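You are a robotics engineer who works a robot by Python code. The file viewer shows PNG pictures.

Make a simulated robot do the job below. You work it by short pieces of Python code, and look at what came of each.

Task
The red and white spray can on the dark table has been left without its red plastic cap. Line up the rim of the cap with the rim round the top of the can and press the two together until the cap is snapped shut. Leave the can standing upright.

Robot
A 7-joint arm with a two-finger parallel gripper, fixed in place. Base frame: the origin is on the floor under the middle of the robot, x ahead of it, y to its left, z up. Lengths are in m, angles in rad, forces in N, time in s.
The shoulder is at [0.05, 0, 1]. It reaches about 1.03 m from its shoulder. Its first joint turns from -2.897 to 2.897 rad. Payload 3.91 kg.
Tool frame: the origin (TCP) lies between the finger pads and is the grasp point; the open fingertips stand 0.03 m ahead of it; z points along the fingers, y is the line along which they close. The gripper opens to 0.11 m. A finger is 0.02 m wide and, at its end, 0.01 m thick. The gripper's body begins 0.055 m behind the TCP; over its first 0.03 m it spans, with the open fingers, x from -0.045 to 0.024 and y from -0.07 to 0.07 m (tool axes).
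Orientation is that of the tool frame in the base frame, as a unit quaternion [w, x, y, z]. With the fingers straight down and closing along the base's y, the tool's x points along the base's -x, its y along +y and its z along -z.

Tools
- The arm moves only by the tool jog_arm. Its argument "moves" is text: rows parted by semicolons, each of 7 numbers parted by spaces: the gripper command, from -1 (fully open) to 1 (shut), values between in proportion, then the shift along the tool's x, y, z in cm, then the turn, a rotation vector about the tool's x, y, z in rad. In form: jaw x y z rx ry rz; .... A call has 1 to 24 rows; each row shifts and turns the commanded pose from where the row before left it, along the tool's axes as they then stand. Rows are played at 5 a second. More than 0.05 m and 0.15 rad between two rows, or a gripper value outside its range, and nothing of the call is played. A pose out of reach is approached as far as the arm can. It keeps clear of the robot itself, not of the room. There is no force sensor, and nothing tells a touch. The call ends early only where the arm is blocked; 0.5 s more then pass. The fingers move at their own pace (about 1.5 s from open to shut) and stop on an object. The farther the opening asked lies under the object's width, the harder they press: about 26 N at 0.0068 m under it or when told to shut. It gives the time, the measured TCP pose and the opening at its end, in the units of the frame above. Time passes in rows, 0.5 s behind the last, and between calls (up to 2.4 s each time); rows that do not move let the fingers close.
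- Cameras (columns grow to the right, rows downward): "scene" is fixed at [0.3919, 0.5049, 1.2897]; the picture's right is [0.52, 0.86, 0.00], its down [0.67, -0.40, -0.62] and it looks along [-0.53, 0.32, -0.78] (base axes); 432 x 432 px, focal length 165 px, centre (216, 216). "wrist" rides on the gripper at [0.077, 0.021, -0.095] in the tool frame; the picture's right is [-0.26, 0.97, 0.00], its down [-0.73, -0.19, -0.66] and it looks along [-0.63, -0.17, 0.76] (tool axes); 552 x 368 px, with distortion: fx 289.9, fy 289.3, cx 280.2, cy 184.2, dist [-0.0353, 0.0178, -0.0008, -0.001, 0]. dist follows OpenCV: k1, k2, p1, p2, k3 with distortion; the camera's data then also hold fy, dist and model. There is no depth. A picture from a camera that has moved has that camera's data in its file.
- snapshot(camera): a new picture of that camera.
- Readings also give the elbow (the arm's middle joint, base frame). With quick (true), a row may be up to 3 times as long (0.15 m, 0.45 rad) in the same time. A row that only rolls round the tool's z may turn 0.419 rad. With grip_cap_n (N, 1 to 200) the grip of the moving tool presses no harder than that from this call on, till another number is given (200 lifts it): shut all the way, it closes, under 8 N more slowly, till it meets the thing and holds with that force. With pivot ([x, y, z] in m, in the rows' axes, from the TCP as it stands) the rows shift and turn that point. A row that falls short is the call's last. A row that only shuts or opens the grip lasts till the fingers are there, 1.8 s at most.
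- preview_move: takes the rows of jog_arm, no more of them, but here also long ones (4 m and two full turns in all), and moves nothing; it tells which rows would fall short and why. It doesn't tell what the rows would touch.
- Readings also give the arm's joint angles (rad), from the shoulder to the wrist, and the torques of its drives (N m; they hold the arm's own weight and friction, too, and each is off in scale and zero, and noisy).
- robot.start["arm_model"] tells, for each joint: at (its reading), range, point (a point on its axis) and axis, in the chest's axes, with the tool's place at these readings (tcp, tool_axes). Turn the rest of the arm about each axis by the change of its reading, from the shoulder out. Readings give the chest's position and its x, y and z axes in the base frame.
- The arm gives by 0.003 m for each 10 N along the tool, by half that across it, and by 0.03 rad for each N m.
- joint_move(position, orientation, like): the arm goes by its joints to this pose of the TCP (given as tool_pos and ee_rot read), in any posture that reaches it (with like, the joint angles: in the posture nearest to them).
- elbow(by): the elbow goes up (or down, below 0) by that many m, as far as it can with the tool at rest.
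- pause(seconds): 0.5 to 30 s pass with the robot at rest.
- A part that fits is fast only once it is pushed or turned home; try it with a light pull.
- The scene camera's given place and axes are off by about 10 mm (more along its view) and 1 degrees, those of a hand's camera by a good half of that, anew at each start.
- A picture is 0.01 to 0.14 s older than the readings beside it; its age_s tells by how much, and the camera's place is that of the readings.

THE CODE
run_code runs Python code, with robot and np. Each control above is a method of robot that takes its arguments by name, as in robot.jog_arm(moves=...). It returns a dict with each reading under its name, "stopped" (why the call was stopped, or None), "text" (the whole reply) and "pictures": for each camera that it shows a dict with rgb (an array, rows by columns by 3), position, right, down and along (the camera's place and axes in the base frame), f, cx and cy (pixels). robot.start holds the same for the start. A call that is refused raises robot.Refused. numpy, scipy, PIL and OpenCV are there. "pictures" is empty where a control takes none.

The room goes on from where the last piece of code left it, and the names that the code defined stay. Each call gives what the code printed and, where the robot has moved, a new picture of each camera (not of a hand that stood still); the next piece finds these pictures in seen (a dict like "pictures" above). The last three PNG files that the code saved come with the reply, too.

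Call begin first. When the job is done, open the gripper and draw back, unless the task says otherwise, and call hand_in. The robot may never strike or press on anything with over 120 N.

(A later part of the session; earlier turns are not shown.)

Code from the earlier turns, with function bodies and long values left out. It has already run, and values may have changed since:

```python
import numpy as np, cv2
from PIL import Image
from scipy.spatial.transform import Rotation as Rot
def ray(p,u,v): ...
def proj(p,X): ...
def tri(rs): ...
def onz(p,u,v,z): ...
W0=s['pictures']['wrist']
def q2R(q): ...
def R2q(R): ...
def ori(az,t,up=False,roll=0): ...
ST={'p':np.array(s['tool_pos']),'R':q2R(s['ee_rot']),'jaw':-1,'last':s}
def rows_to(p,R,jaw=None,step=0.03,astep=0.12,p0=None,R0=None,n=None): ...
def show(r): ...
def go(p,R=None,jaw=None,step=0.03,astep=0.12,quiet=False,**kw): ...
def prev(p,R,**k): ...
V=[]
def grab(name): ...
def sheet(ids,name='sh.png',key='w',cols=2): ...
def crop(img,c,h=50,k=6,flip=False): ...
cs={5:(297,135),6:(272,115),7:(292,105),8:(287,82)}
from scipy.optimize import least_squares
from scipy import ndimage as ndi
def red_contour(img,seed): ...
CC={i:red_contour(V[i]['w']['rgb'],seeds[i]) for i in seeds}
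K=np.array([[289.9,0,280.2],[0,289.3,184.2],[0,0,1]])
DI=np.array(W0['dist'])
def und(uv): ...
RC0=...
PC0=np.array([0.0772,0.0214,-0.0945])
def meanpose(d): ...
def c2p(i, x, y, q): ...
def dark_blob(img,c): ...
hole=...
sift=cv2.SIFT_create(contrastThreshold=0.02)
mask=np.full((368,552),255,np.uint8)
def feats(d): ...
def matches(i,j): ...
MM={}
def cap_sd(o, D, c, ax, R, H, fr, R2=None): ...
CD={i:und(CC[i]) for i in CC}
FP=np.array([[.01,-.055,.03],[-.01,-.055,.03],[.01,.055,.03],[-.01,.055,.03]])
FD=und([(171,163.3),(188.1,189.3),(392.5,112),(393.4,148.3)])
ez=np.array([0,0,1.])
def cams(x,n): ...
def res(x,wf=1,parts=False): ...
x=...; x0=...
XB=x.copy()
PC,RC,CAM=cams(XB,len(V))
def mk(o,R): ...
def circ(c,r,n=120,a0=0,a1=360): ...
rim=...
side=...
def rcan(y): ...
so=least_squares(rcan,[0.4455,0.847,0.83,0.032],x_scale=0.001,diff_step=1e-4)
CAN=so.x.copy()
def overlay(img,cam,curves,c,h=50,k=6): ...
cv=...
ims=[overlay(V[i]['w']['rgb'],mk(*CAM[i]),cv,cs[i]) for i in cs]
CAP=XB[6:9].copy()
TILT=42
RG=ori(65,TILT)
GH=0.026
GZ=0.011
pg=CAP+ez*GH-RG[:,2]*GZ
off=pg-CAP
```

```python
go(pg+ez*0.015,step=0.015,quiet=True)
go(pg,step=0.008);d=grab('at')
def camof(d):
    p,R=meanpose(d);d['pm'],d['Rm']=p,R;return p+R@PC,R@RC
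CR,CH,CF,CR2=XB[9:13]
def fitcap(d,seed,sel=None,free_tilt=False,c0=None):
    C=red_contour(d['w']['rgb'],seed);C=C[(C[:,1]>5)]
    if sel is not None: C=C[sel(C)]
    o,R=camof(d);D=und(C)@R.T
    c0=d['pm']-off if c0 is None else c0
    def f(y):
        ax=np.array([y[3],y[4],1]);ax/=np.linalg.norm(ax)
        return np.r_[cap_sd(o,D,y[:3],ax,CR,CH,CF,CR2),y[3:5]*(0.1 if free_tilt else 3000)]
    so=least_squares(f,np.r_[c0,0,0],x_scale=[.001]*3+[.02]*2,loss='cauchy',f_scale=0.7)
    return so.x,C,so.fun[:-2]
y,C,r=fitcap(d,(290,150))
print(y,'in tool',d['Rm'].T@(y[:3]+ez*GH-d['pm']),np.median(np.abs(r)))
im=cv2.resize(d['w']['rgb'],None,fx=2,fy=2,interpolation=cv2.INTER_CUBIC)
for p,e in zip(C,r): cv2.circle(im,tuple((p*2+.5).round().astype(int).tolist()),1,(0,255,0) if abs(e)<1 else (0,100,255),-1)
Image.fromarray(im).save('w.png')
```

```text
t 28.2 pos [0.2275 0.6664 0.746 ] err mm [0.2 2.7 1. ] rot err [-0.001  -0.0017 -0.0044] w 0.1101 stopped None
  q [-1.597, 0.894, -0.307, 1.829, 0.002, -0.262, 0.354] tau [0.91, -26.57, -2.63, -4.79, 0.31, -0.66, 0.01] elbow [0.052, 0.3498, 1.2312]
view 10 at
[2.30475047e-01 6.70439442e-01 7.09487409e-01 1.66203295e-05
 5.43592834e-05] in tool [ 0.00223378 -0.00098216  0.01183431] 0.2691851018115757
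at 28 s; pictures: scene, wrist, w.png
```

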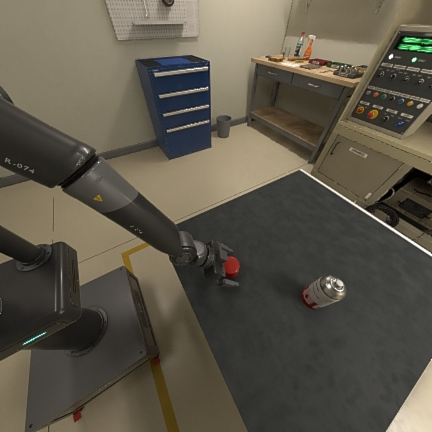

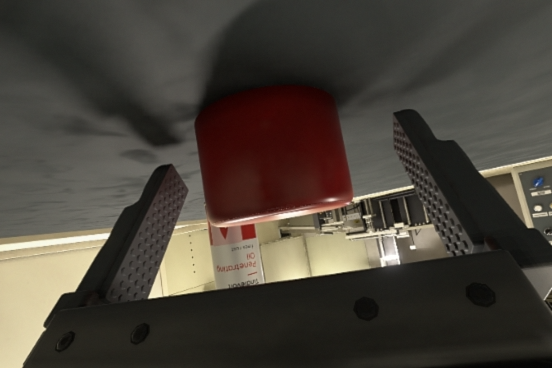

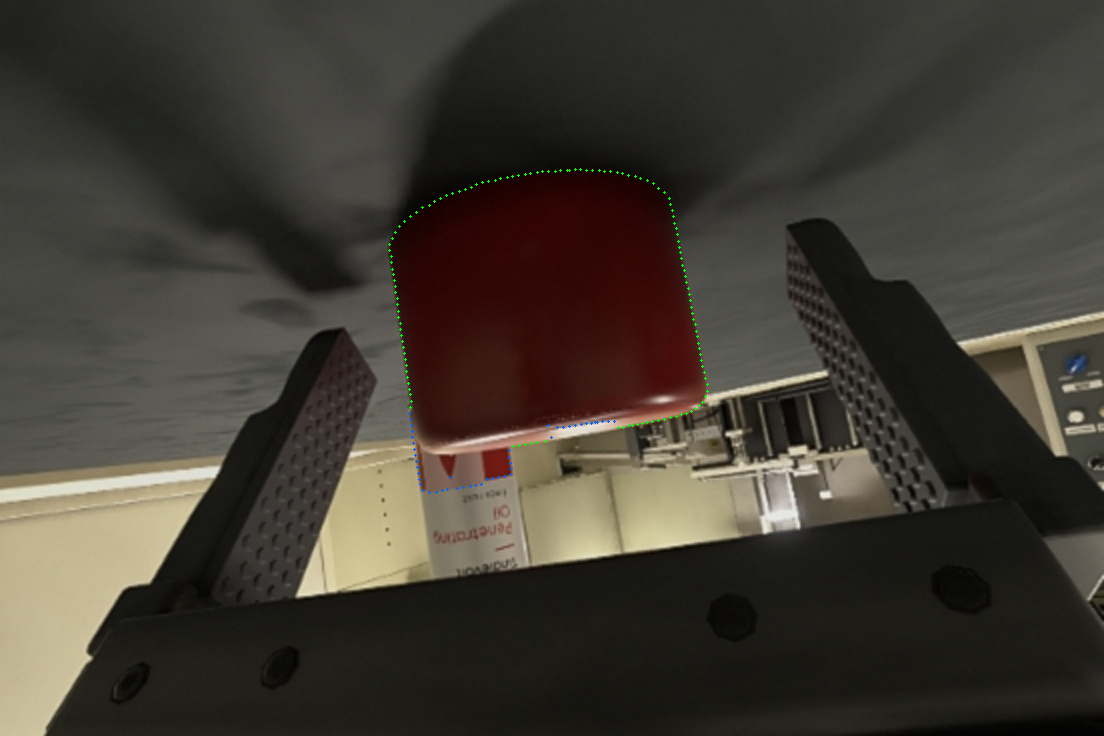

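```python
go(ST['p']+RG@np.array([0.0012,-0.0008,0]),quiet=True)
def jaw(j,n=1,**kw):
    ST['jaw']=j
    r=robot.jog_arm(moves=';'.join(['%.4f 0 0 0 0 0 0'%j]*n),**kw);ST['last']=r;show(r);return r
jaw(-0.3)
jaw(1,3,grip_cap_n=7)
jaw(1,4,grip_cap_n=200)
d=grab('gripped')
y,C,r=fitcap(d,(290,150),free_tilt=True)
print(y,'in tool',d['Rm'].T@(y[:3]+ez*GH-d['pm']),np.median(np.abs(r)))
go(ST['p']+ez*0.04,step=0.01);d=grab('lifted')
y,C,r=fitcap(d,(290,150),free_tilt=True)
print(y,'in tool',d['Rm'].T@(y[:3]+ez*GH-d['pm']),np.median(np.abs(r)))
```

```text
t 29.9 pos [0.2274 0.6643 0.7456] err mm [-0.2  1.7  1.4] rot err [-0.001  -0.0017 -0.0044] w 0.0721 stopped None
  q [-1.595, 0.895, -0.307, 1.833, 0.0, -0.264, 0.354] tau [0.63, -26.89, -2.69, -4.65, 0.18, -0.61, 0.01] elbow [0.0526, 0.3545, 1.2342]
t 31.5 pos [0.227  0.6638 0.7459] err mm [-0.6  1.2  1.7] rot err [ 0.0009 -0.0031  0.0061] w 0.0659 stopped None
  q [-1.587, 0.892, -0.298, 1.836, -0.01, -0.269, 0.353] tau [0.81, -26.25, -2.19, -4.37, 0.06, -0.47, -0.01] elbow [0.0545, 0.3531, 1.2353]
t 32.4 pos [0.227  0.6638 0.7459] err mm [-0.6  1.2  1.7] rot err [ 0.0009 -0.0031  0.0061] w 0.0656 stopped None
  q [-1.587, 0.892, -0.298, 1.836, -0.01, -0.269, 0.353] tau [0.98, -26.35, -2.16, -4.35, 0.03, -0.35, 0.03] elbow [0.0545, 0.3531, 1.2353]
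view 11 gripped
[0.22964058 0.66937873 0.71012553 0.00598282 0.01638259] in tool [0.00152716 0.000112   0.01112253] 0.4714198865552143
t 33.8 pos [0.2283 0.6639 0.7839] err mm [ 0.7  1.3 -0.3] rot err [-0.0005 -0.0009  0.0055] w 0.0656 stopped None
  q [-1.587, 0.813, -0.3, 1.854, -0.019, -0.211, 0.337] tau [0.64, -26.5, -2.57, -4.96, 0.2, -0.69, 0.02] elbow [0.0573, 0.33, 1.2596]
view 12 lifted
[0.23023462 0.66974887 0.74848405 0.01064632 0.01376385] in tool [0.00136493 0.00012684 0.01150817] 0.35405705773145635
at 34 s; pictures: scene, wrist
```

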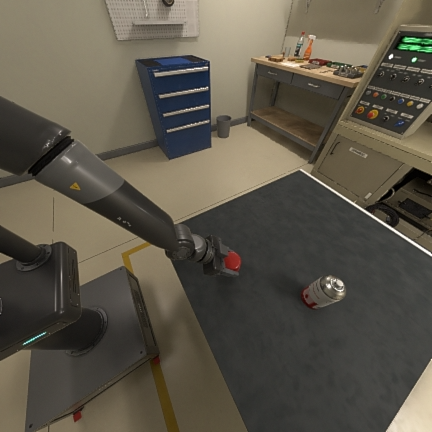

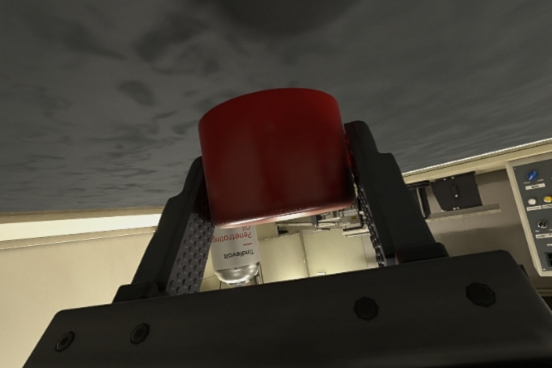

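```python
sel=lambda C:(C[:,1]<150)|((C[:,0]>300)&(C[:,0]<350)&(C[:,1]>200))
for i in (10,11,12):
    d=V[i];y,C,r=fitcap(d,(290,150),sel=sel,free_tilt=True)
    ax=np.array([y[3],y[4],1]);ax/=np.linalg.norm(ax)
    print(np.round(y,4),'in tool',np.round(d['Rm'].T@(y[:3]-d['pm']),4),'axis',np.round(d['Rm'].T@ax,4),np.median(np.abs(r)))
print(RG.T@ez)
go([ST['p'][0],ST['p'][1],0.93],quiet=True)
A=np.array([np.cos(np.radians(65)),np.sin(np.radians(65)),0]);Lt=np.cross(ez,A)
go(np.array([CAN[0],CAN[1],0.895])+off-A*0.09,step=0.025);d=grab('near')
y,C,r=fitcap(d,(290,150),sel=sel,free_tilt=True)
ax=np.array([y[3],y[4],1]);ax/=np.linalg.norm(ax)
print(np.round(y,4),'in tool',np.round(d['Rm'].T@(y[:3]-d['pm']),4),'axis',np.round(d['Rm'].T@ax,4),np.median(np.abs(r)))
```

```text
[0.2303 0.6703 0.7094 0.0048 0.0071] in tool [ 0.0198 -0.0009  0.0311] axis [-0.6758 -0.0026 -0.7371] 0.10947335877530064
[0.2299 0.6699 0.7099 0.0075 0.0106] in tool [0.0187 0.0001 0.0309] axis [-0.6796 -0.0032 -0.7336] 0.15114427747769105
[0.2303 0.6699 0.7485 0.0084 0.012 ] in tool [0.0186 0.0001 0.031 ] axis [-0.6799 -0.003  -0.7333] 0.11565608101749192
[-0.66913061  0.         -0.74314483]
t 37.6 pos [0.4101 0.7596 0.928 ] err mm [ 3.8  0.6 -1.2] rot err [-0.0015  0.0007  0.0059] w 0.0656 stopped None
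  q [-1.098, 0.838, 0.051, 1.271, -0.079, 0.3, 0.044] tau [0.46, -30.53, 0.19, -8.01, 0.01, -0.74, 0.04] elbow [0.2009, 0.3026, 1.251]
view 13 near
code8:20: RuntimeWarning: invalid value encountered in divide
  out.append(p+n_*np.sum(w*ss[lo:hi])/w.sum())
[0.4111 0.7661 0.8931 0.0152 0.0162] in tool [0.0188 0.0001 0.031 ] axis [-0.6843 -0.0071 -0.7292] 0.21510476437027978
at 38 s; pictures: scene, wrist
```

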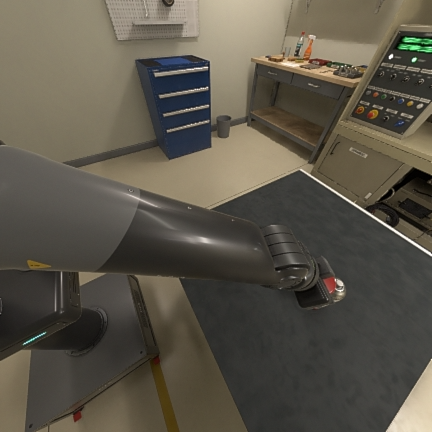

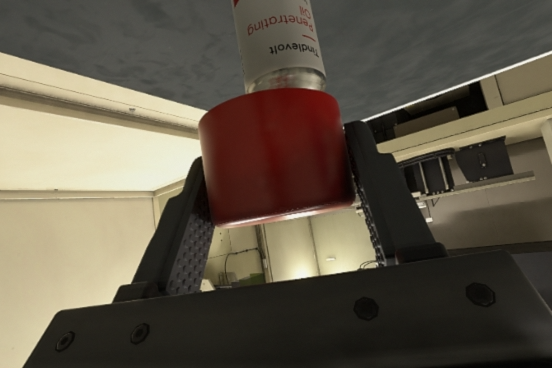

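```python
CB=np.array([0.0186,0.0001,0.0310])
RP=ori(65,42.5)
def tcp_for(c,R=None): 
    R=RP if R is None else R
    return np.array(c)-R@CB
go(tcp_for([CAN[0],CAN[1],0.893]),RP,step=0.015,quiet=True)
go(tcp_for([CAN[0],CAN[1],0.882]),RP,step=0.005);d=grab('over')
o,R=camof(d);cam=mk(o,R)
cb=d['pm']+d['Rm']@CB;print(cb,CAN)
im=(255*(d['w']['rgb']/255.)**0.7).astype(np.uint8)
Image.fromarray(overlay(im,cam,[(circ(CAN[:3],CAN[3]),(0,255,0)),(circ(cb,CR),(0,255,255))],(270,110),110,5)).save('z.png')
```

```text
t 40.6 pos [0.4437 0.8416 0.9171] err mm [-0.8  0.9 -0.3] rot err [-0.0012 -0.0002  0.005 ] w 0.0656 stopped None
  q [-1.11, 1.126, 0.063, 0.735, -0.08, 0.543, 0.026] tau [0.93, -35.38, 0.52, -8.59, 0.08, -0.75, -0.02] elbow [0.2226, 0.3584, 1.1449]
view 14 over
[0.44737799 0.84792468 0.88193316] [0.4474523  0.84727681 0.8369519  0.03201367]
at 41 s; pictures: scene, wrist, z.png
```

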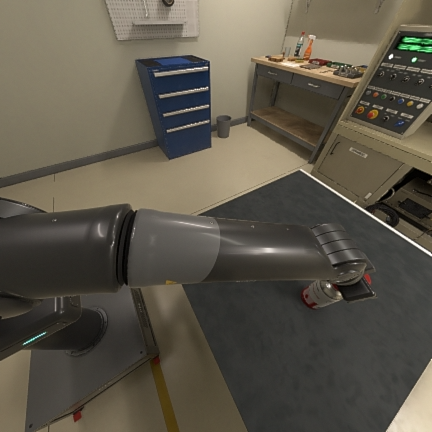

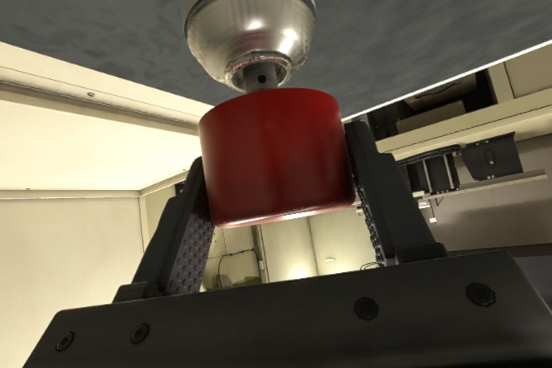

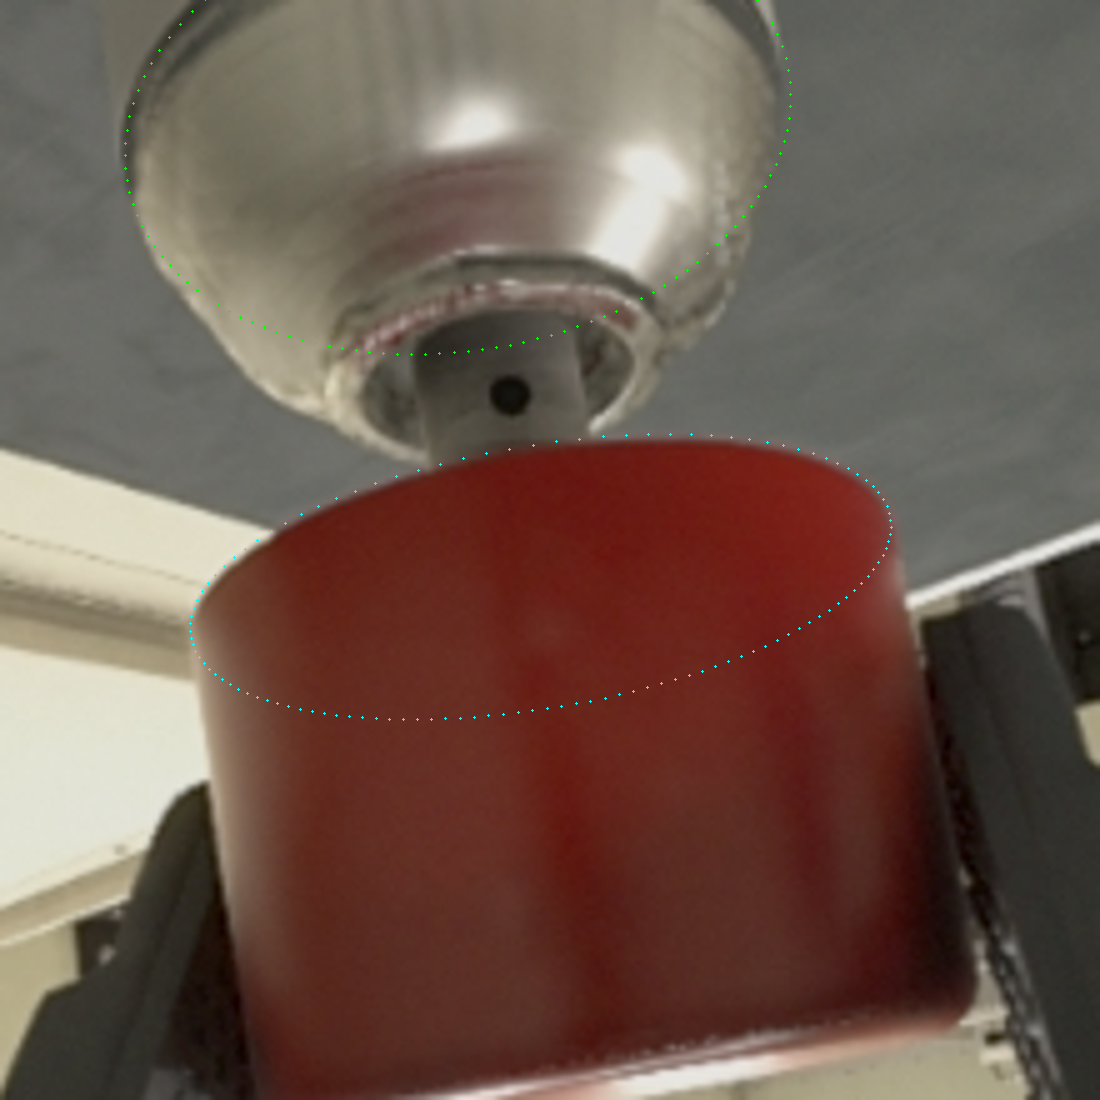

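```python
def look(name,extra=[]):
    d=grab(name);o,R=camof(d);cam=mk(o,R)
    cb=d['pm']+d['Rm']@CB;print('cap bottom',np.round(cb,4),'rel A,L,z mm',np.round(np.array([A,Lt,ez])@(cb-CAN[:3])*1000,1))
    im=(255*(d['w']['rgb']/255.)**0.7).astype(np.uint8)
    Image.fromarray(overlay(im,cam,[(circ(CAN[:3],CAN[3],60),(0,255,0)),(circ(cb,CR,60),(0,255,255))]+extra,(268,100),100,6)).save('z.png')
    return d
go(tcp_for([CAN[0],CAN[1],0.855]),step=0.004);d=look('low1')
```

```text
t 42.4 pos [0.4453 0.8426 0.8909] err mm [0.8 1.9 0.5] rot err [-0.0012 -0.0002  0.005 ] w 0.0656 stopped None
  q [-1.11, 1.152, 0.061, 0.75, -0.082, 0.501, 0.028] tau [0.64, -34.75, 0.83, -8.49, 0.22, -0.62, 0.0] elbow [0.228, 0.36, 1.1378]
view 15 low1
cap bottom [0.4477 0.8482 0.8556] rel A,L,z mm [ 1.   0.2 18.6]
at 42 s; pictures: scene, wrist, z.png
```

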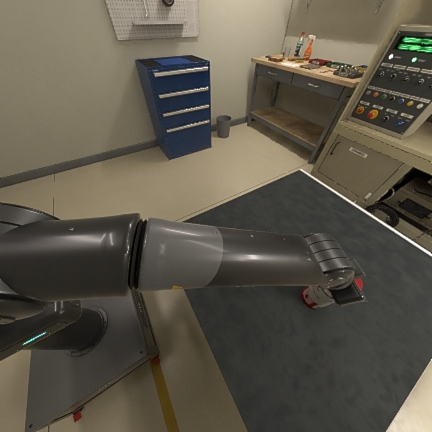

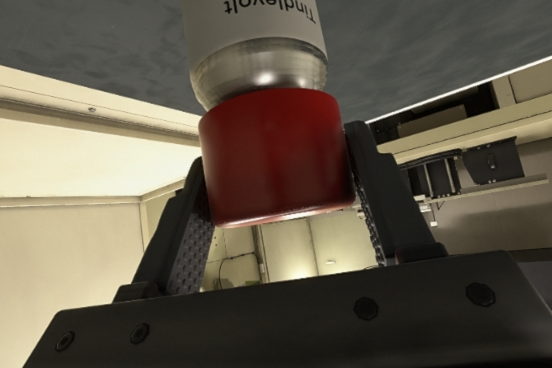

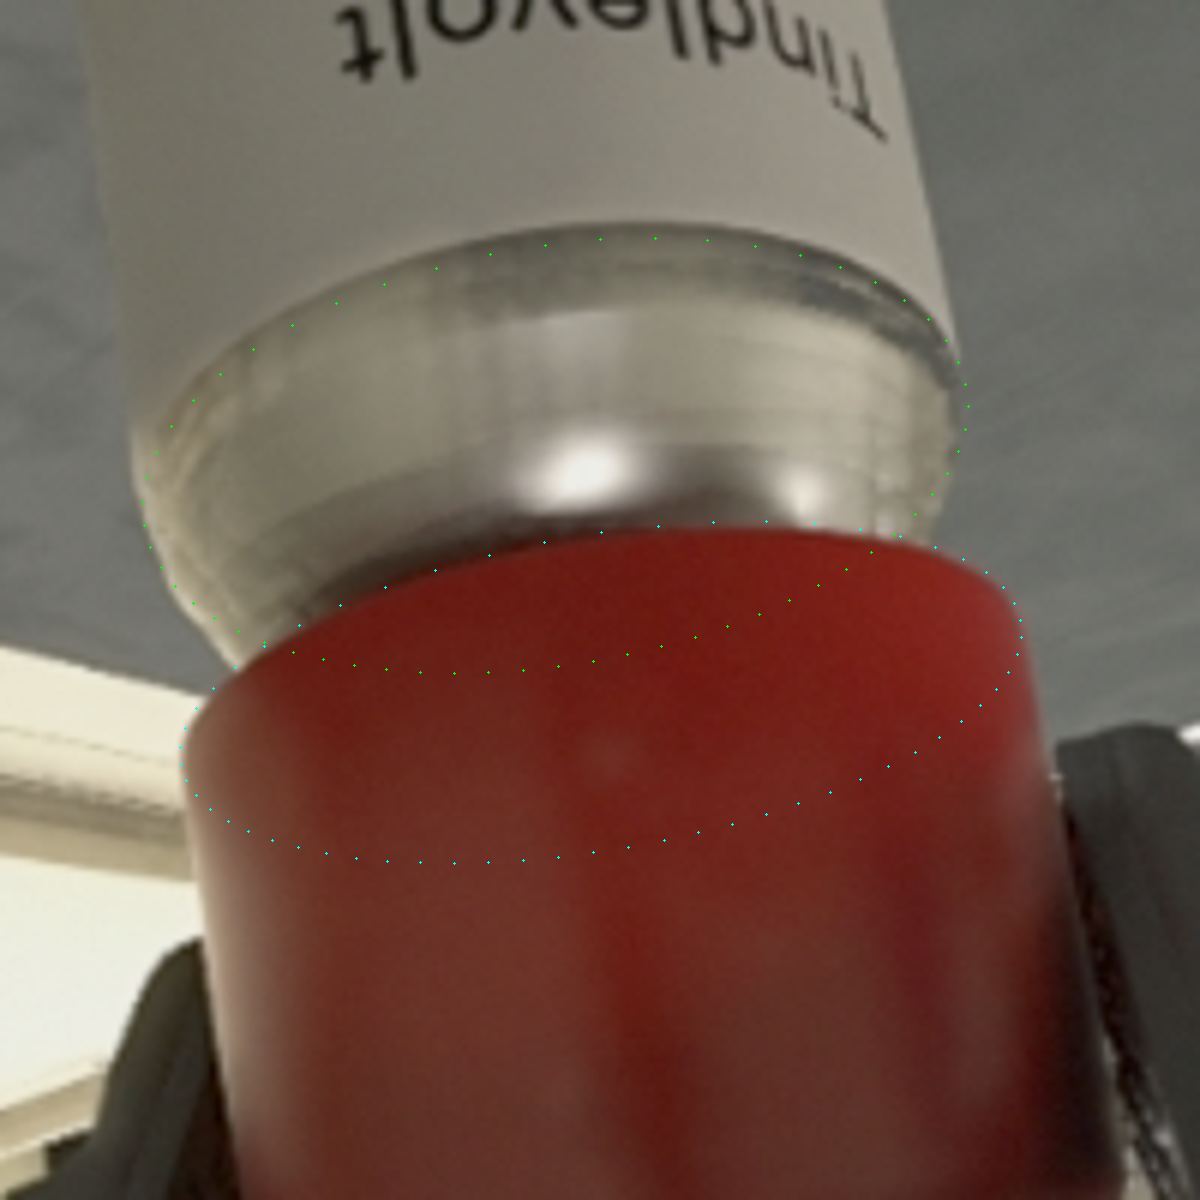

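```python
def edge_search(img,P,N,rng=4,sign=None,col=True):
    f=img.astype(float);ss=np.arange(-rng,rng+.01,0.1);out=[];st=[]
    for p,n_ in zip(P,N):
        t=np.array([-n_[1],n_[0]]);g=0
        for k_ in (-1,0,1):
            Q=p+ss[:,None]*n_+k_*t
            g=g+np.stack([ndi.map_coordinates(f[...,k],[Q[:,1],Q[:,0]],order=3,prefilter=False,mode='nearest') for k in range(3)],1)/3
        dg=np.gradient(g,axis=0)*10
        m=np.linalg.norm(dg,axis=1) if sign is None else np.clip(sign*dg.mean(1),0,None)
        i=np.argmax(m);out.append(p+n_*ss[i]);st.append(m[i] if 0<i<len(ss)-1 else 0)
    return np.array(out),np.array(st)
def fitcan(d,c0=None,Rr=0.032,use_rim=True,zs=(-0.035,-0.002),show=True):
    o,R=camof(d);cam=mk(o,R);img=d['w']['rgb'];c=CAN[:3].copy() if c0 is None else np.array(c0)
    for it in range(2):
        v=o[:2]-c[:2];az=np.degrees(np.arctan2(v[1],v[0]));half=np.degrees(np.arccos(Rr/np.linalg.norm(v)))
        P=proj(cam,circ(c,Rr,40,az-half+15,az+half-15));T=np.gradient(P,axis=0);N=np.c_[-T[:,1],T[:,0]];N/=np.linalg.norm(N,axis=1)[:,None];N*=np.sign(N[:,1:2])
        Er,st=edge_search(img,P,N,4 if it==0 else 2,sign=-1);Er=Er[(st>3)&(Er[:,1]>2)]
        Es=[]
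        for sg in (-1,1):
            a=np.radians(az+sg*half);X=c+Rr*np.array([np.cos(a),np.sin(a),0])+np.linspace(*zs,20)[:,None]*ez
            P=proj(cam,X);T=np.gradient(P,axis=0);N=np.c_[-T[:,1],T[:,0]];N/=np.linalg.norm(N,axis=1)[:,None]
            E,st=edge_search(img,P,N,4 if it==0 else 2);Es.append(E[(st>2)&(E[:,1]>2)])
        Es=np.vstack(Es);Ds=und(Es)@R.T;Ds=Ds[:,:2]/np.linalg.norm(Ds[:,:2],axis=1)[:,None]
        Dr=und(Er)@R.T if use_rim else None
        def f(y):
            v=y[:2]-o[:2];r1=(np.abs(Ds[:,0]*v[1]-Ds[:,1]*v[0])-Rr)*2000
            if not use_rim: return np.r_[r1,(y[2]-CAN[2])*1000]
            Q=o+Dr*((y[2]-o[2])/Dr[:,2])[:,None]
            return np.r_[r1,(np.linalg.norm(Q[:,:2]-y[:2],axis=1)-Rr)*1000]
        so=least_squares(f,c,x_scale=.001,loss='cauchy',f_scale=0.5);c=so.x
    cb=d['pm']+d['Rm']@CB
    print(d['name'],'can',np.round(c,4),'cap-can A,L,z mm',np.round(np.array([A,Lt,ez])@(cb-c)*1000,2),'med',np.round(np.median(np.abs(so.fun)),2),len(Es),len(Er))
    if show:
        im=crop(img,(268,100),100,6).copy()
        for p in np.vstack([Es,Er]): cv2.circle(im,tuple(((p-[168,0]+.5)*6-.5).round().astype(int).tolist()),2,(0,255,0),-1)
        Image.fromarray(im).save('z2.png')
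    return c,cb
for Rr in (0.0317,0.032,0.0323):
    for i in (5,6,7,8,13,15): fitcan(V[i],Rr=Rr,zs=(-0.05,-0.002))
```

```text
k1 can [0.4454 0.8443 0.8385] cap-can A,L,z mm [-108.67   16.42   25.6 ] med 0.2 40 39
k2 can [0.4467 0.844  0.8386] cap-can A,L,z mm [-93.32 -20.08  55.93] med 0.18 39 40
k3 can [0.4454 0.8451 0.8375] cap-can A,L,z mm [-81.65  51.91  56.27] med 0.15 38 40
k4 can [0.4458 0.8461 0.8392] cap-can A,L,z mm [-88.26   5.98 105.32] med 0.1 38 40
near can [0.4454 0.8448 0.8376] cap-can A,L,z mm [-85.68  -2.15  55.65] med 0.16 38 36
low1 can [0.4468 0.8462 0.8365] cap-can A,L,z mm [ 2.25  0.   19.1 ] med 0.11 28 40
k1 can [0.4469 0.846  0.8378] cap-can A,L,z mm [-110.82   17.01   26.24] med 0.2 40 39
k2 can [0.4472 0.8462 0.8375] cap-can A,L,z mm [-95.46 -20.49  57.01] med 0.18 39 40
k3 can [0.4473 0.846  0.8365] cap-can A,L,z mm [-83.27  53.25  57.31] med 0.12 38 40
k4 can [0.447  0.8477 0.8374] cap-can A,L,z mm [-90.18   6.34 107.12] med 0.13 36 40
near can [0.4464 0.8465 0.8367] cap-can A,L,z mm [-87.63  -1.95  56.61] med 0.15 38 36
low1 can [0.4474 0.8471 0.8359] cap-can A,L,z mm [ 1.18  0.22 19.66] med 0.09 28 40
k1 can [0.4483 0.8477 0.8372] cap-can A,L,z mm [-112.96   17.58   26.87] med 0.21 39 39
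k2 can [0.4477 0.8482 0.8365] cap-can A,L,z mm [-97.5  -20.88  58.02] med 0.17 39 40
k3 can [0.4492 0.8469 0.8354] cap-can A,L,z mm [-84.91  54.61  58.37] med 0.12 39 40
k4 can [0.4481 0.8493 0.8356] cap-can A,L,z mm [-92.07   6.71 108.89] med 0.16 36 40
near can [0.4475 0.8482 0.8356] cap-can A,L,z mm [-89.67  -1.75  57.63] med 0.16 38 36
low1 can [0.4481 0.8481 0.8353] cap-can A,L,z mm [-1.00e-02  4.40e-01  2.03e+01] med 0.09 28 40
at 42 s; pictures: z2.png
```

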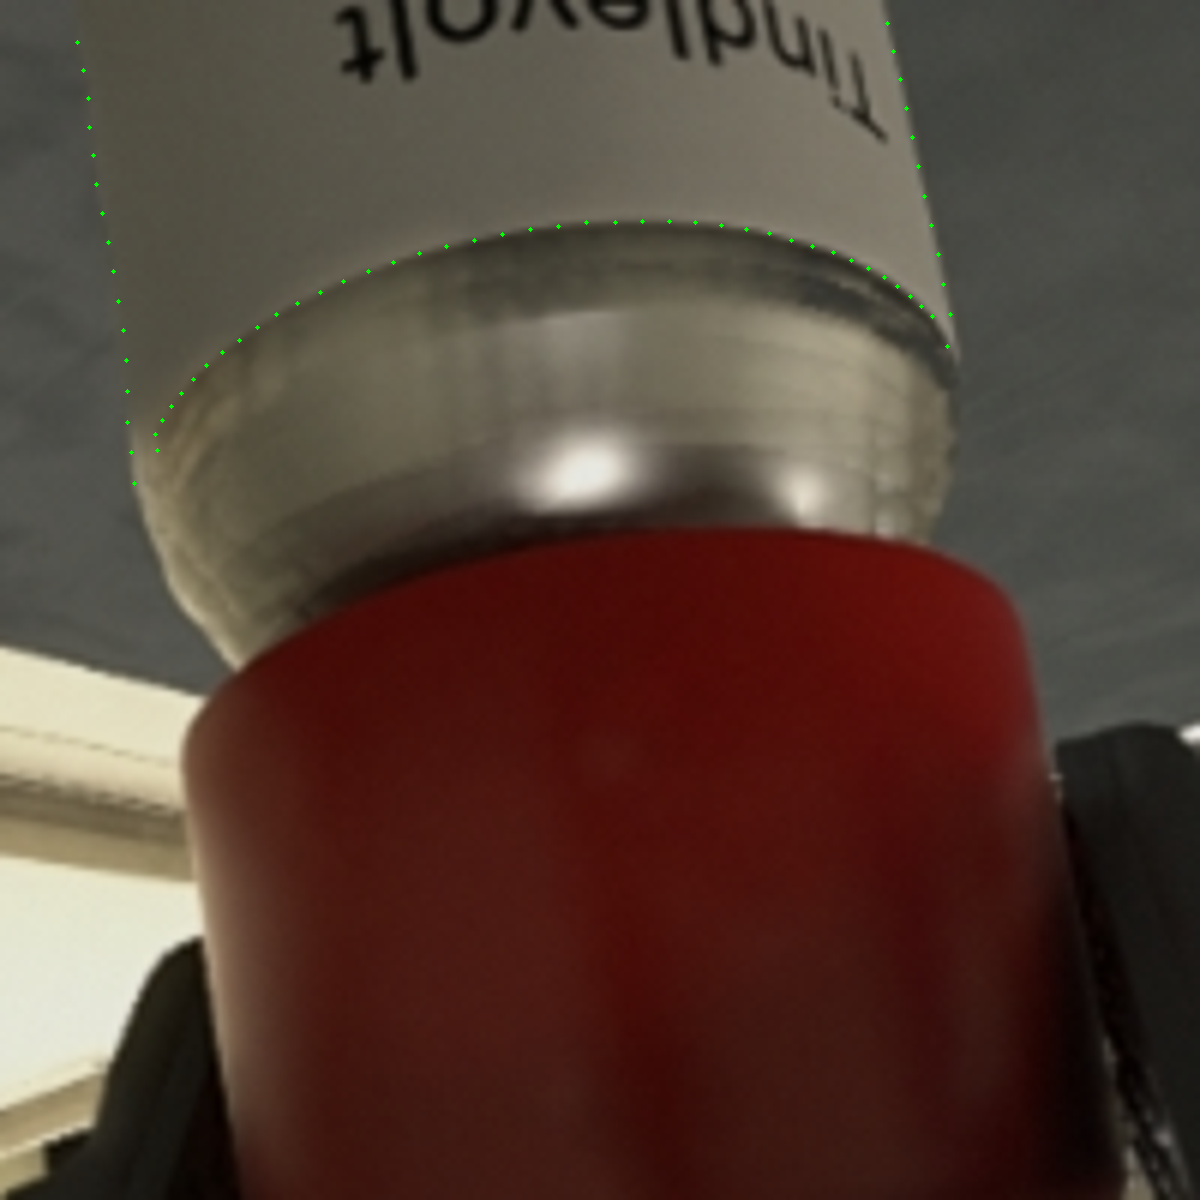

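```python
def capintool(d):
    y,C,r=fitcap(d,(290,150),sel=lambda C:np.isfinite(C[:,0])&(((C[:,1]<150))|((C[:,0]>300)&(C[:,0]<350)&(C[:,1]>200))),free_tilt=True)
    ax=np.array([y[3],y[4],1]);ax/=np.linalg.norm(ax)
    print('  cap in tool',np.round(d['Rm'].T@(y[:3]-d['pm']),4),'axis',np.round(d['Rm'].T@ax,4),'world lean A,L',np.round([ax@A,ax@Lt],4),round(np.median(np.abs(r)),2))
    return y
def step(dA,dL,dz,name,st=0.002):
    go(ST['p']+(dA*A+dL*Lt+dz*ez)/1000,step=st);d=grab(name)
    c,cb=fitcan(d,Rr=0.0321,zs=(-0.04,-0.004),show=False);capintool(d)
    im=(255*(d['w']['rgb']/255.)**0.7).astype(np.uint8)
    Image.fromarray(crop(im,(275,125),125,4)).save('z.png');return d
d=step(-0.5,-0.3,-13,'low2',0.003)
```

```text
t 43.7 pos [0.4452 0.8418 0.8782] err mm [0.7 1.7 0.8] rot err [-0.0012 -0.0002  0.005 ] w 0.0656 stopped None
  q [-1.11, 1.164, 0.059, 0.757, -0.082, 0.482, 0.03] tau [0.78, -35.43, 0.6, -8.25, 0.08, -0.69, 0.0] elbow [0.2264, 0.3568, 1.1293]
view 16 low2
low2 can [0.4479 0.847  0.8359] cap-can A,L,z mm [0.62 0.3  6.76] med 0.1 40 38
  cap in tool [0.0188 0.0001 0.031 ] axis [-0.6841 -0.0073 -0.7293] world lean A,L [ 0.0124 -0.0064] 0.11
at 44 s; pictures: scene, wrist, z.png
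```

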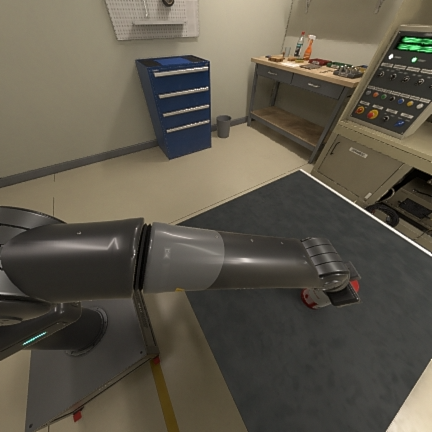

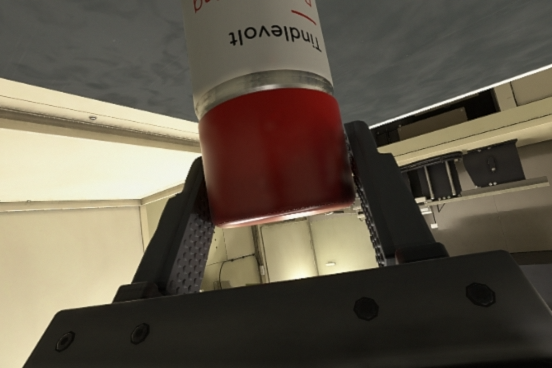

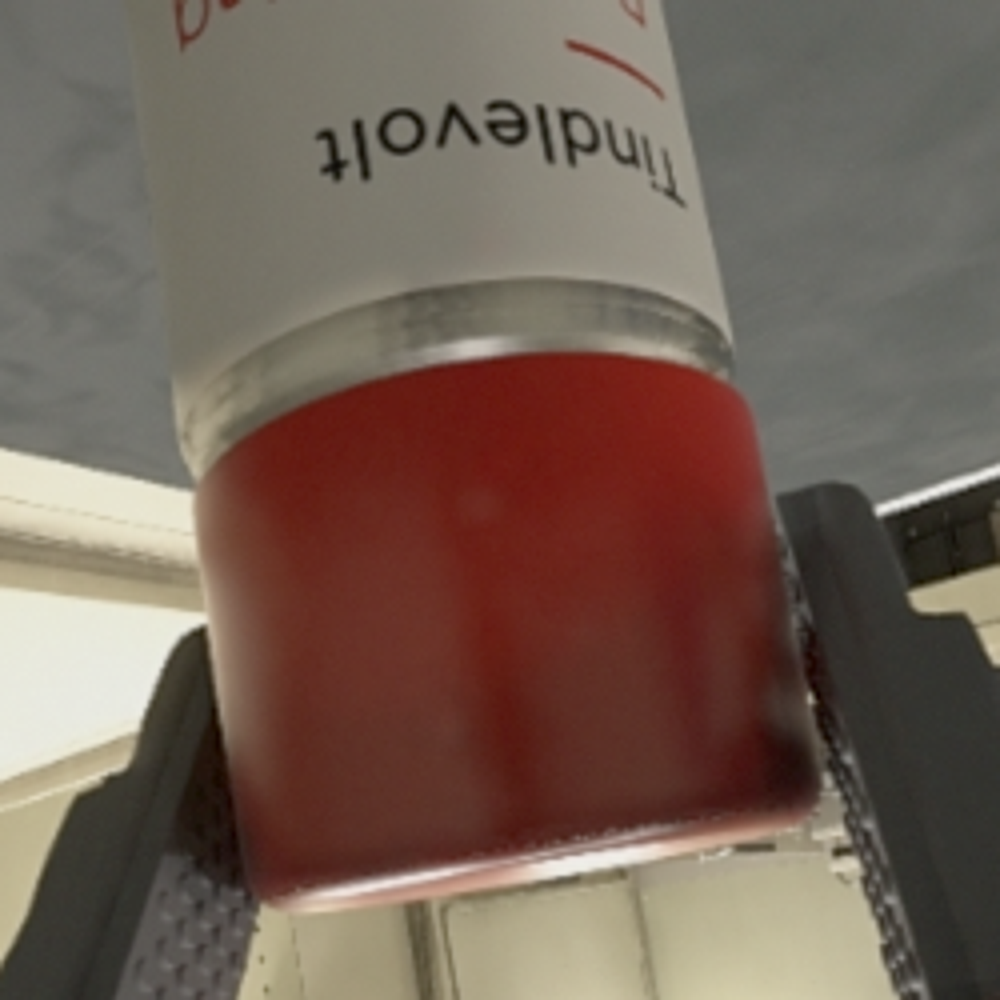

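```python
d=step(-0.2,-0.2,-3,'low3')
d=step(0,0,-2,'low4')
```

```text
t 44.3 pos [0.4436 0.8394 0.8751] err mm [-1.  -0.4  0.7] rot err [-0.0012 -0.0002  0.005 ] w 0.0656 stopped None
  q [-1.11, 1.164, 0.059, 0.766, -0.082, 0.471, 0.031] tau [0.15, -33.62, 0.44, -8.12, 0.08, -0.54, 0.03] elbow [0.2248, 0.3603, 1.1309]
view 17 low3
low3 can [0.4476 0.8467 0.836 ] cap-can A,L,z mm [-0.16  0.28  3.4 ] med 0.13 39 40
  cap in tool [0.0193 0.0002 0.0308] axis [-0.6957 -0.0113 -0.7182] world lean A,L [ 0.0278 -0.0105] 0.24
t 44.9 pos [0.4436 0.8394 0.875 ] err mm [-1.  -0.4  2.6] rot err [-0.0012 -0.0002  0.005 ] w 0.0656 stopped None
  q [-1.11, 1.164, 0.059, 0.764, -0.082, 0.473, 0.03] tau [0.5, -30.71, 0.79, -7.02, 0.16, -0.32, -0.03] elbow [0.2278, 0.3641, 1.1284]
view 18 low4
low4 can [0.4475 0.8467 0.8354] cap-can A,L,z mm [-0.14  0.26  3.28] med 0.11 40 40
  cap in tool [0.0186 0.     0.031 ] axis [-6.811e-01 -5.000e-04 -7.322e-01] world lean A,L [0.0078 0.0001] 0.12
at 45 s; pictures: scene, wrist, z.png
```

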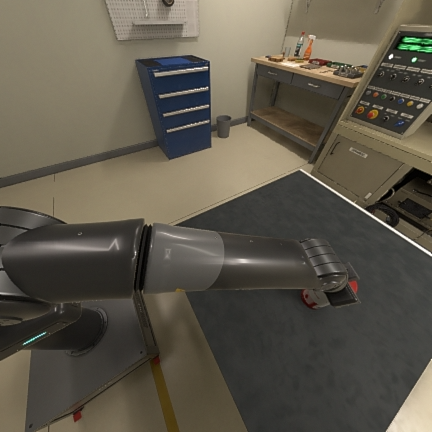

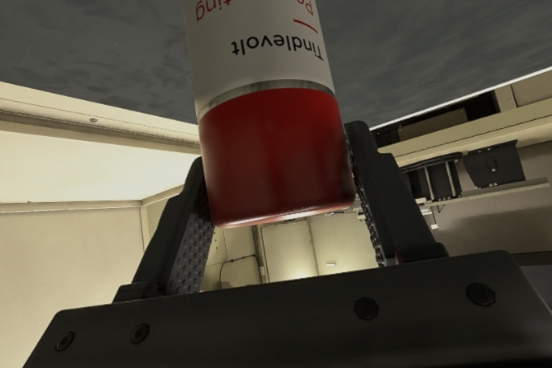

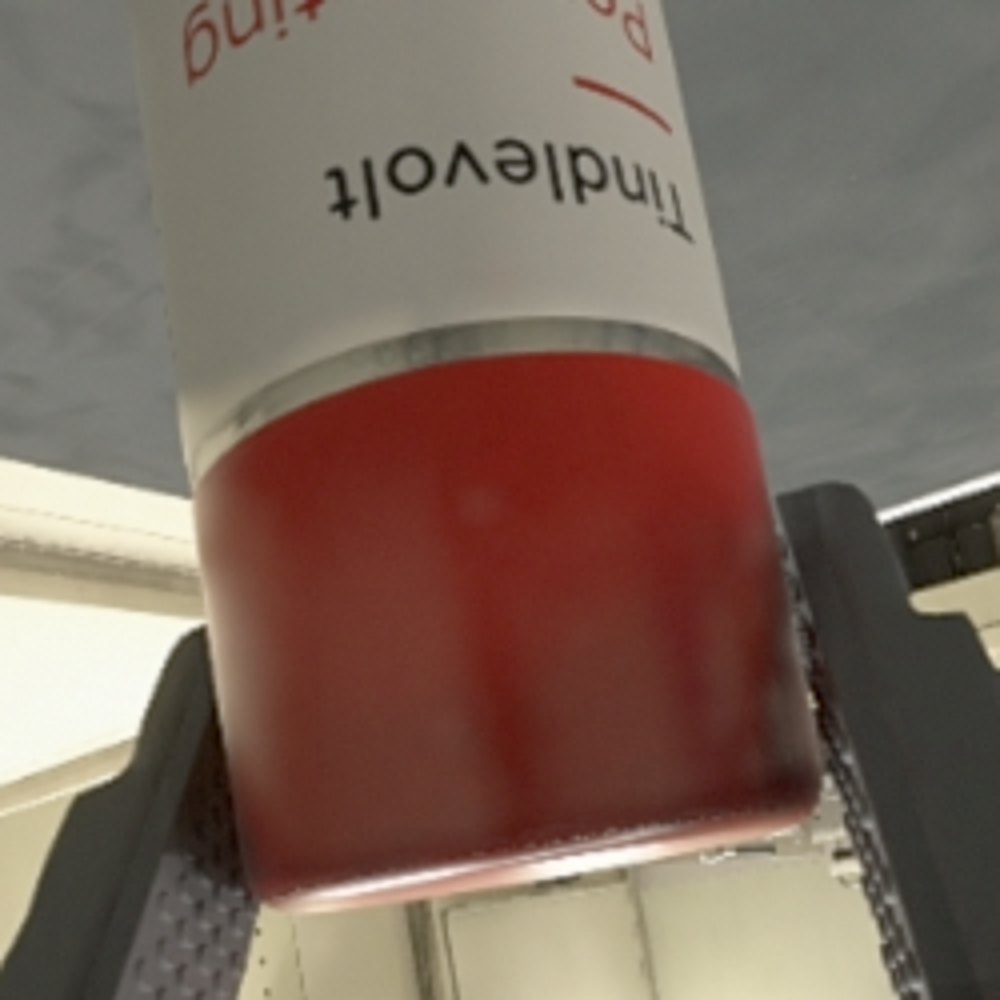

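```python
d=step(0.3,0,-3,'p1')
d=step(0.3,0,-3,'p2')
```

```text
t 45.6 pos [0.4437 0.8394 0.8749] err mm [-1.1 -0.7  5.5] rot err [ 0.0001 -0.0002  0.0082] w 0.0656 stopped None
  q [-1.108, 1.166, 0.061, 0.764, -0.082, 0.473, 0.03] tau [1.87, -26.94, 0.02, -4.8, -0.02, 0.24, -0.08] elbow [0.2268, 0.3595, 1.1288]
view 19 p1
p1 can [0.4476 0.8468 0.8378] cap-can A,L,z mm [-0.15  0.24 -0.2 ] med 0.09 39 38
  cap in tool [0.0188 0.     0.0309] axis [-0.6846 -0.0023 -0.729 ] world lean A,L [ 0.0119 -0.0022] 0.13
t 46.2 pos [0.4438 0.8395 0.8748] err mm [-1.1 -0.9  8.4] rot err [ 0.0024 -0.001   0.0046] w 0.0656 stopped None
  q [-1.108, 1.164, 0.061, 0.768, -0.082, 0.468, 0.03] tau [2.01, -23.57, -0.11, -3.88, -0.12, 0.54, -0.07] elbow [0.2264, 0.3614, 1.1308]
view 20 p2
p2 can [0.4473 0.8465 0.8365] cap-can A,L,z mm [ 0.13  0.21 -0.38] med 0.08 39 38
  cap in tool [0.0188 0.     0.0309] axis [-0.6868 -0.0018 -0.7269] world lean A,L [ 0.0137 -0.0016] 0.11
at 46 s; pictures: scene, wrist, z.png
```

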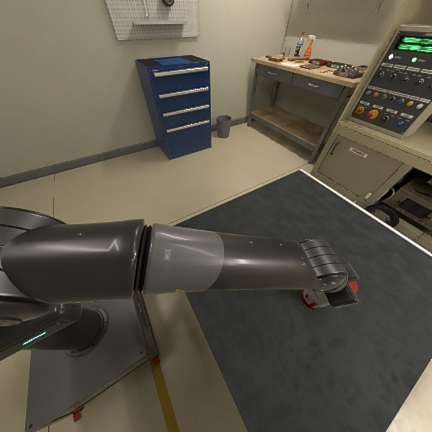

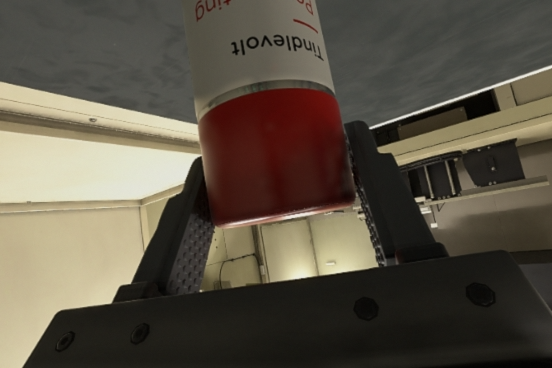

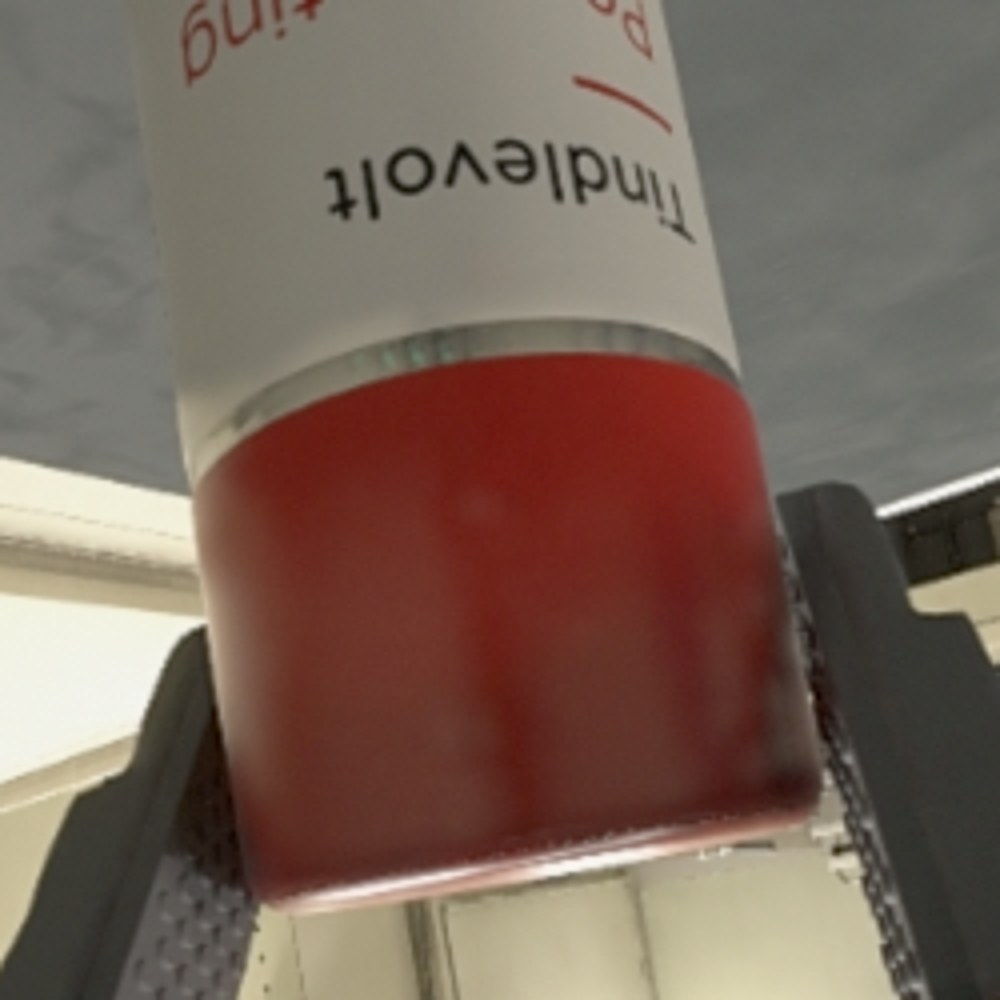

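```python
def meanpose(d):
    w=d['w'];Rw=np.stack([w['right'],w['down'],w['along']],1)@RC0.T
    R=Rot.from_matrix([Rw,d['R']]).mean().as_matrix()
    return (d['p']+w['position']-R@PC0)/2,R
def gap(d,us=(225,245,265,285,305,320)):
    f=ndi.gaussian_filter(d['w']['rgb'].astype(float),(0.7,1.5,0));out=[]
    for u in us:
        col=f[40:140,u];red=(col[:,0]-col[:,1])/(col[:,0]+5)
        i=len(red)-1
        while i>0 and red[i]>0.3:i-=1
        g=np.gradient(col[:,1]);seg=g[max(i-14,0):i-2];j=np.argmin(seg)+max(i-14,0)
        out.append((40+i,int(i-j),round(float(-seg.min()),1)))
    print('  gap px',out)
def step(dA,dL,dz,name,st=0.002):
    go(ST['p']+(dA*A+dL*Lt+dz*ez)/1000,step=st);d=grab(name);camof(d)
    gap(d);capintool(d)
    im=(255*(d['w']['rgb']/255.)**0.7).astype(np.uint8)
    Image.fromarray(crop(im,(275,125),125,4)).save('z.png');return d
gap(V[18]);gap(V[20])
d=step(0.3,0,-4,'p3')
d=step(0.3,0,-4,'p4')
```

```text
gap px [(100, 9, 10.8), (93, 8, 15.7), (88, 8, 19.7), (87, 8, 20.7), (87, 7, 23.8), (89, 6, 25.7)]
  gap px [(101, 9, 10.0), (94, 9, 14.8), (89, 8, 19.9), (87, 8, 19.7), (87, 7, 23.2), (89, 6, 24.7)]
t 47.3 pos [0.4439 0.8398 0.8747] err mm [-1.1 -0.9 12.3] rot err [ 0.0099 -0.0059  0.0053] w 0.0656 stopped None
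  q [-1.108, 1.164, 0.061, 0.775, -0.082, 0.454, 0.03] tau [0.68, -18.54, 0.22, -1.79, 0.07, 1.25, 0.02] elbow [0.2264, 0.3614, 1.1308]
view 21 p3
  gap px [(101, 9, 9.6), (94, 9, 12.8), (89, 8, 19.5), (87, 8, 17.8), (87, 7, 20.9), (89, 6, 22.5)]
  cap in tool [ 0.019  -0.0001  0.0309] axis [-0.6958  0.0024 -0.7183] world lean A,L [0.0166 0.0038] 0.16
t 48.3 pos [0.4445 0.8414 0.8754] err mm [-0.7  0.5 17. ] rot err [ 0.0141 -0.0076  0.0036] w 0.0657 stopped None
  q [-1.11, 1.168, 0.059, 0.771, -0.084, 0.447, 0.033] tau [0.86, -13.17, 0.54, 0.57, 0.32, 1.7, -0.04] elbow [0.2292, 0.3627, 1.1296]
view 22 p4
  gap px [(104, 9, 9.7), (97, 9, 15.7), (92, 8, 19.1), (90, 8, 18.7), (90, 8, 21.1), (92, 7, 20.6)]
  cap in tool [ 0.0186 -0.0001  0.0301] axis [-0.7033  0.0018 -0.7108] world lean A,L [0.0213 0.0028] 0.16
at 48 s; pictures: scene, wrist, z.png
```

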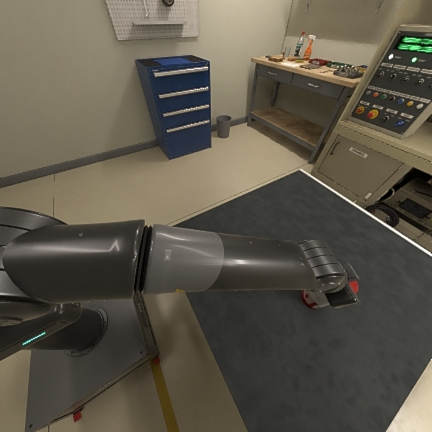

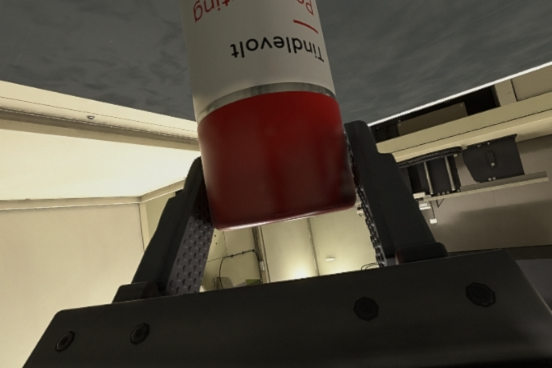

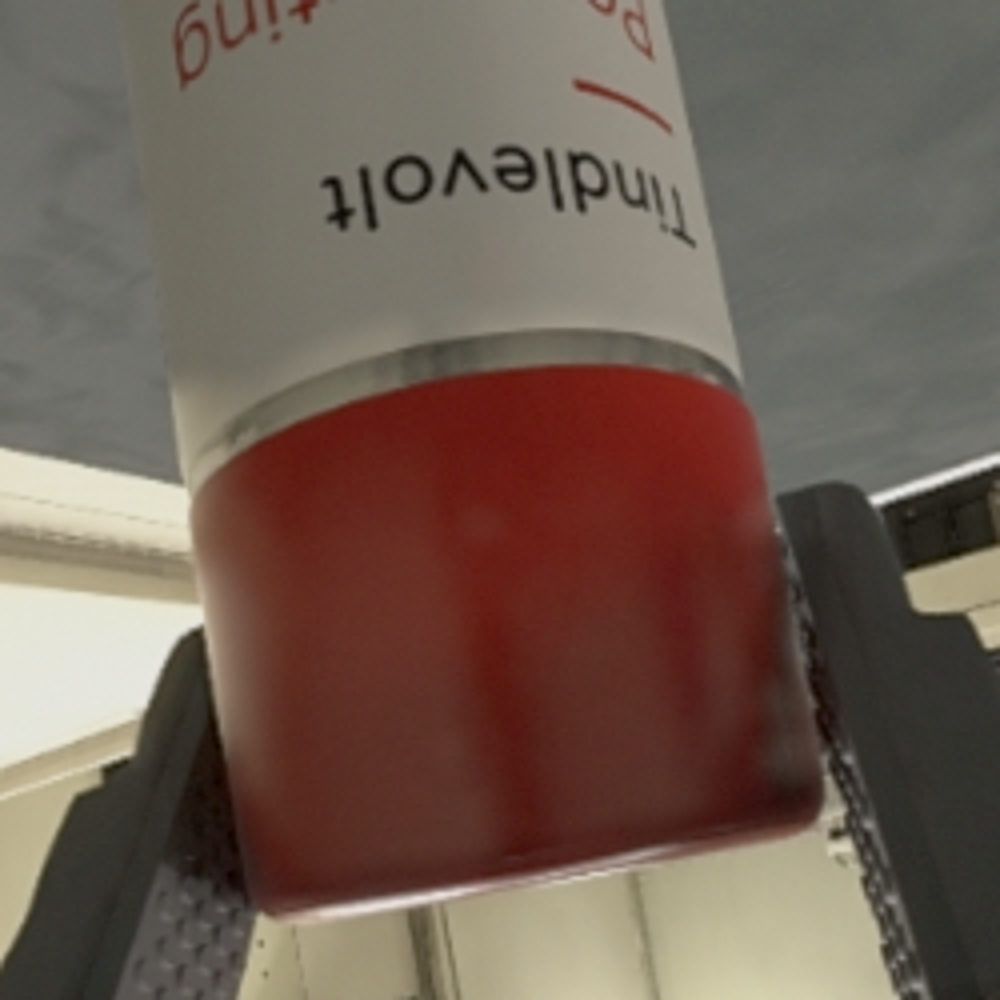

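```python
d=step(0.0,0,-4,'p5')
```

```text
t 49.2 pos [0.4444 0.8416 0.8715] err mm [-0.8  0.7 17.1] rot err [ 0.0194 -0.0064  0.0012] w 0.0657 stopped None
  q [-1.11, 1.169, 0.059, 0.771, -0.082, 0.442, 0.035] tau [0.51, -12.59, 0.29, 0.7, 0.14, 1.85, -0.07] elbow [0.2267, 0.3619, 1.1246]
view 23 p5
  gap px [(109, 9, 10.2), (102, 9, 14.5), (97, 8, 18.0), (95, 8, 18.9), (95, 8, 21.7), (96, 6, 22.7)]
  cap in tool [ 0.0174 -0.0001  0.0282] axis [-0.7022  0.0009 -0.7119] world lean A,L [ 0.0176 -0.0018] 0.16
at 49 s; pictures: scene, wrist, z.png
```

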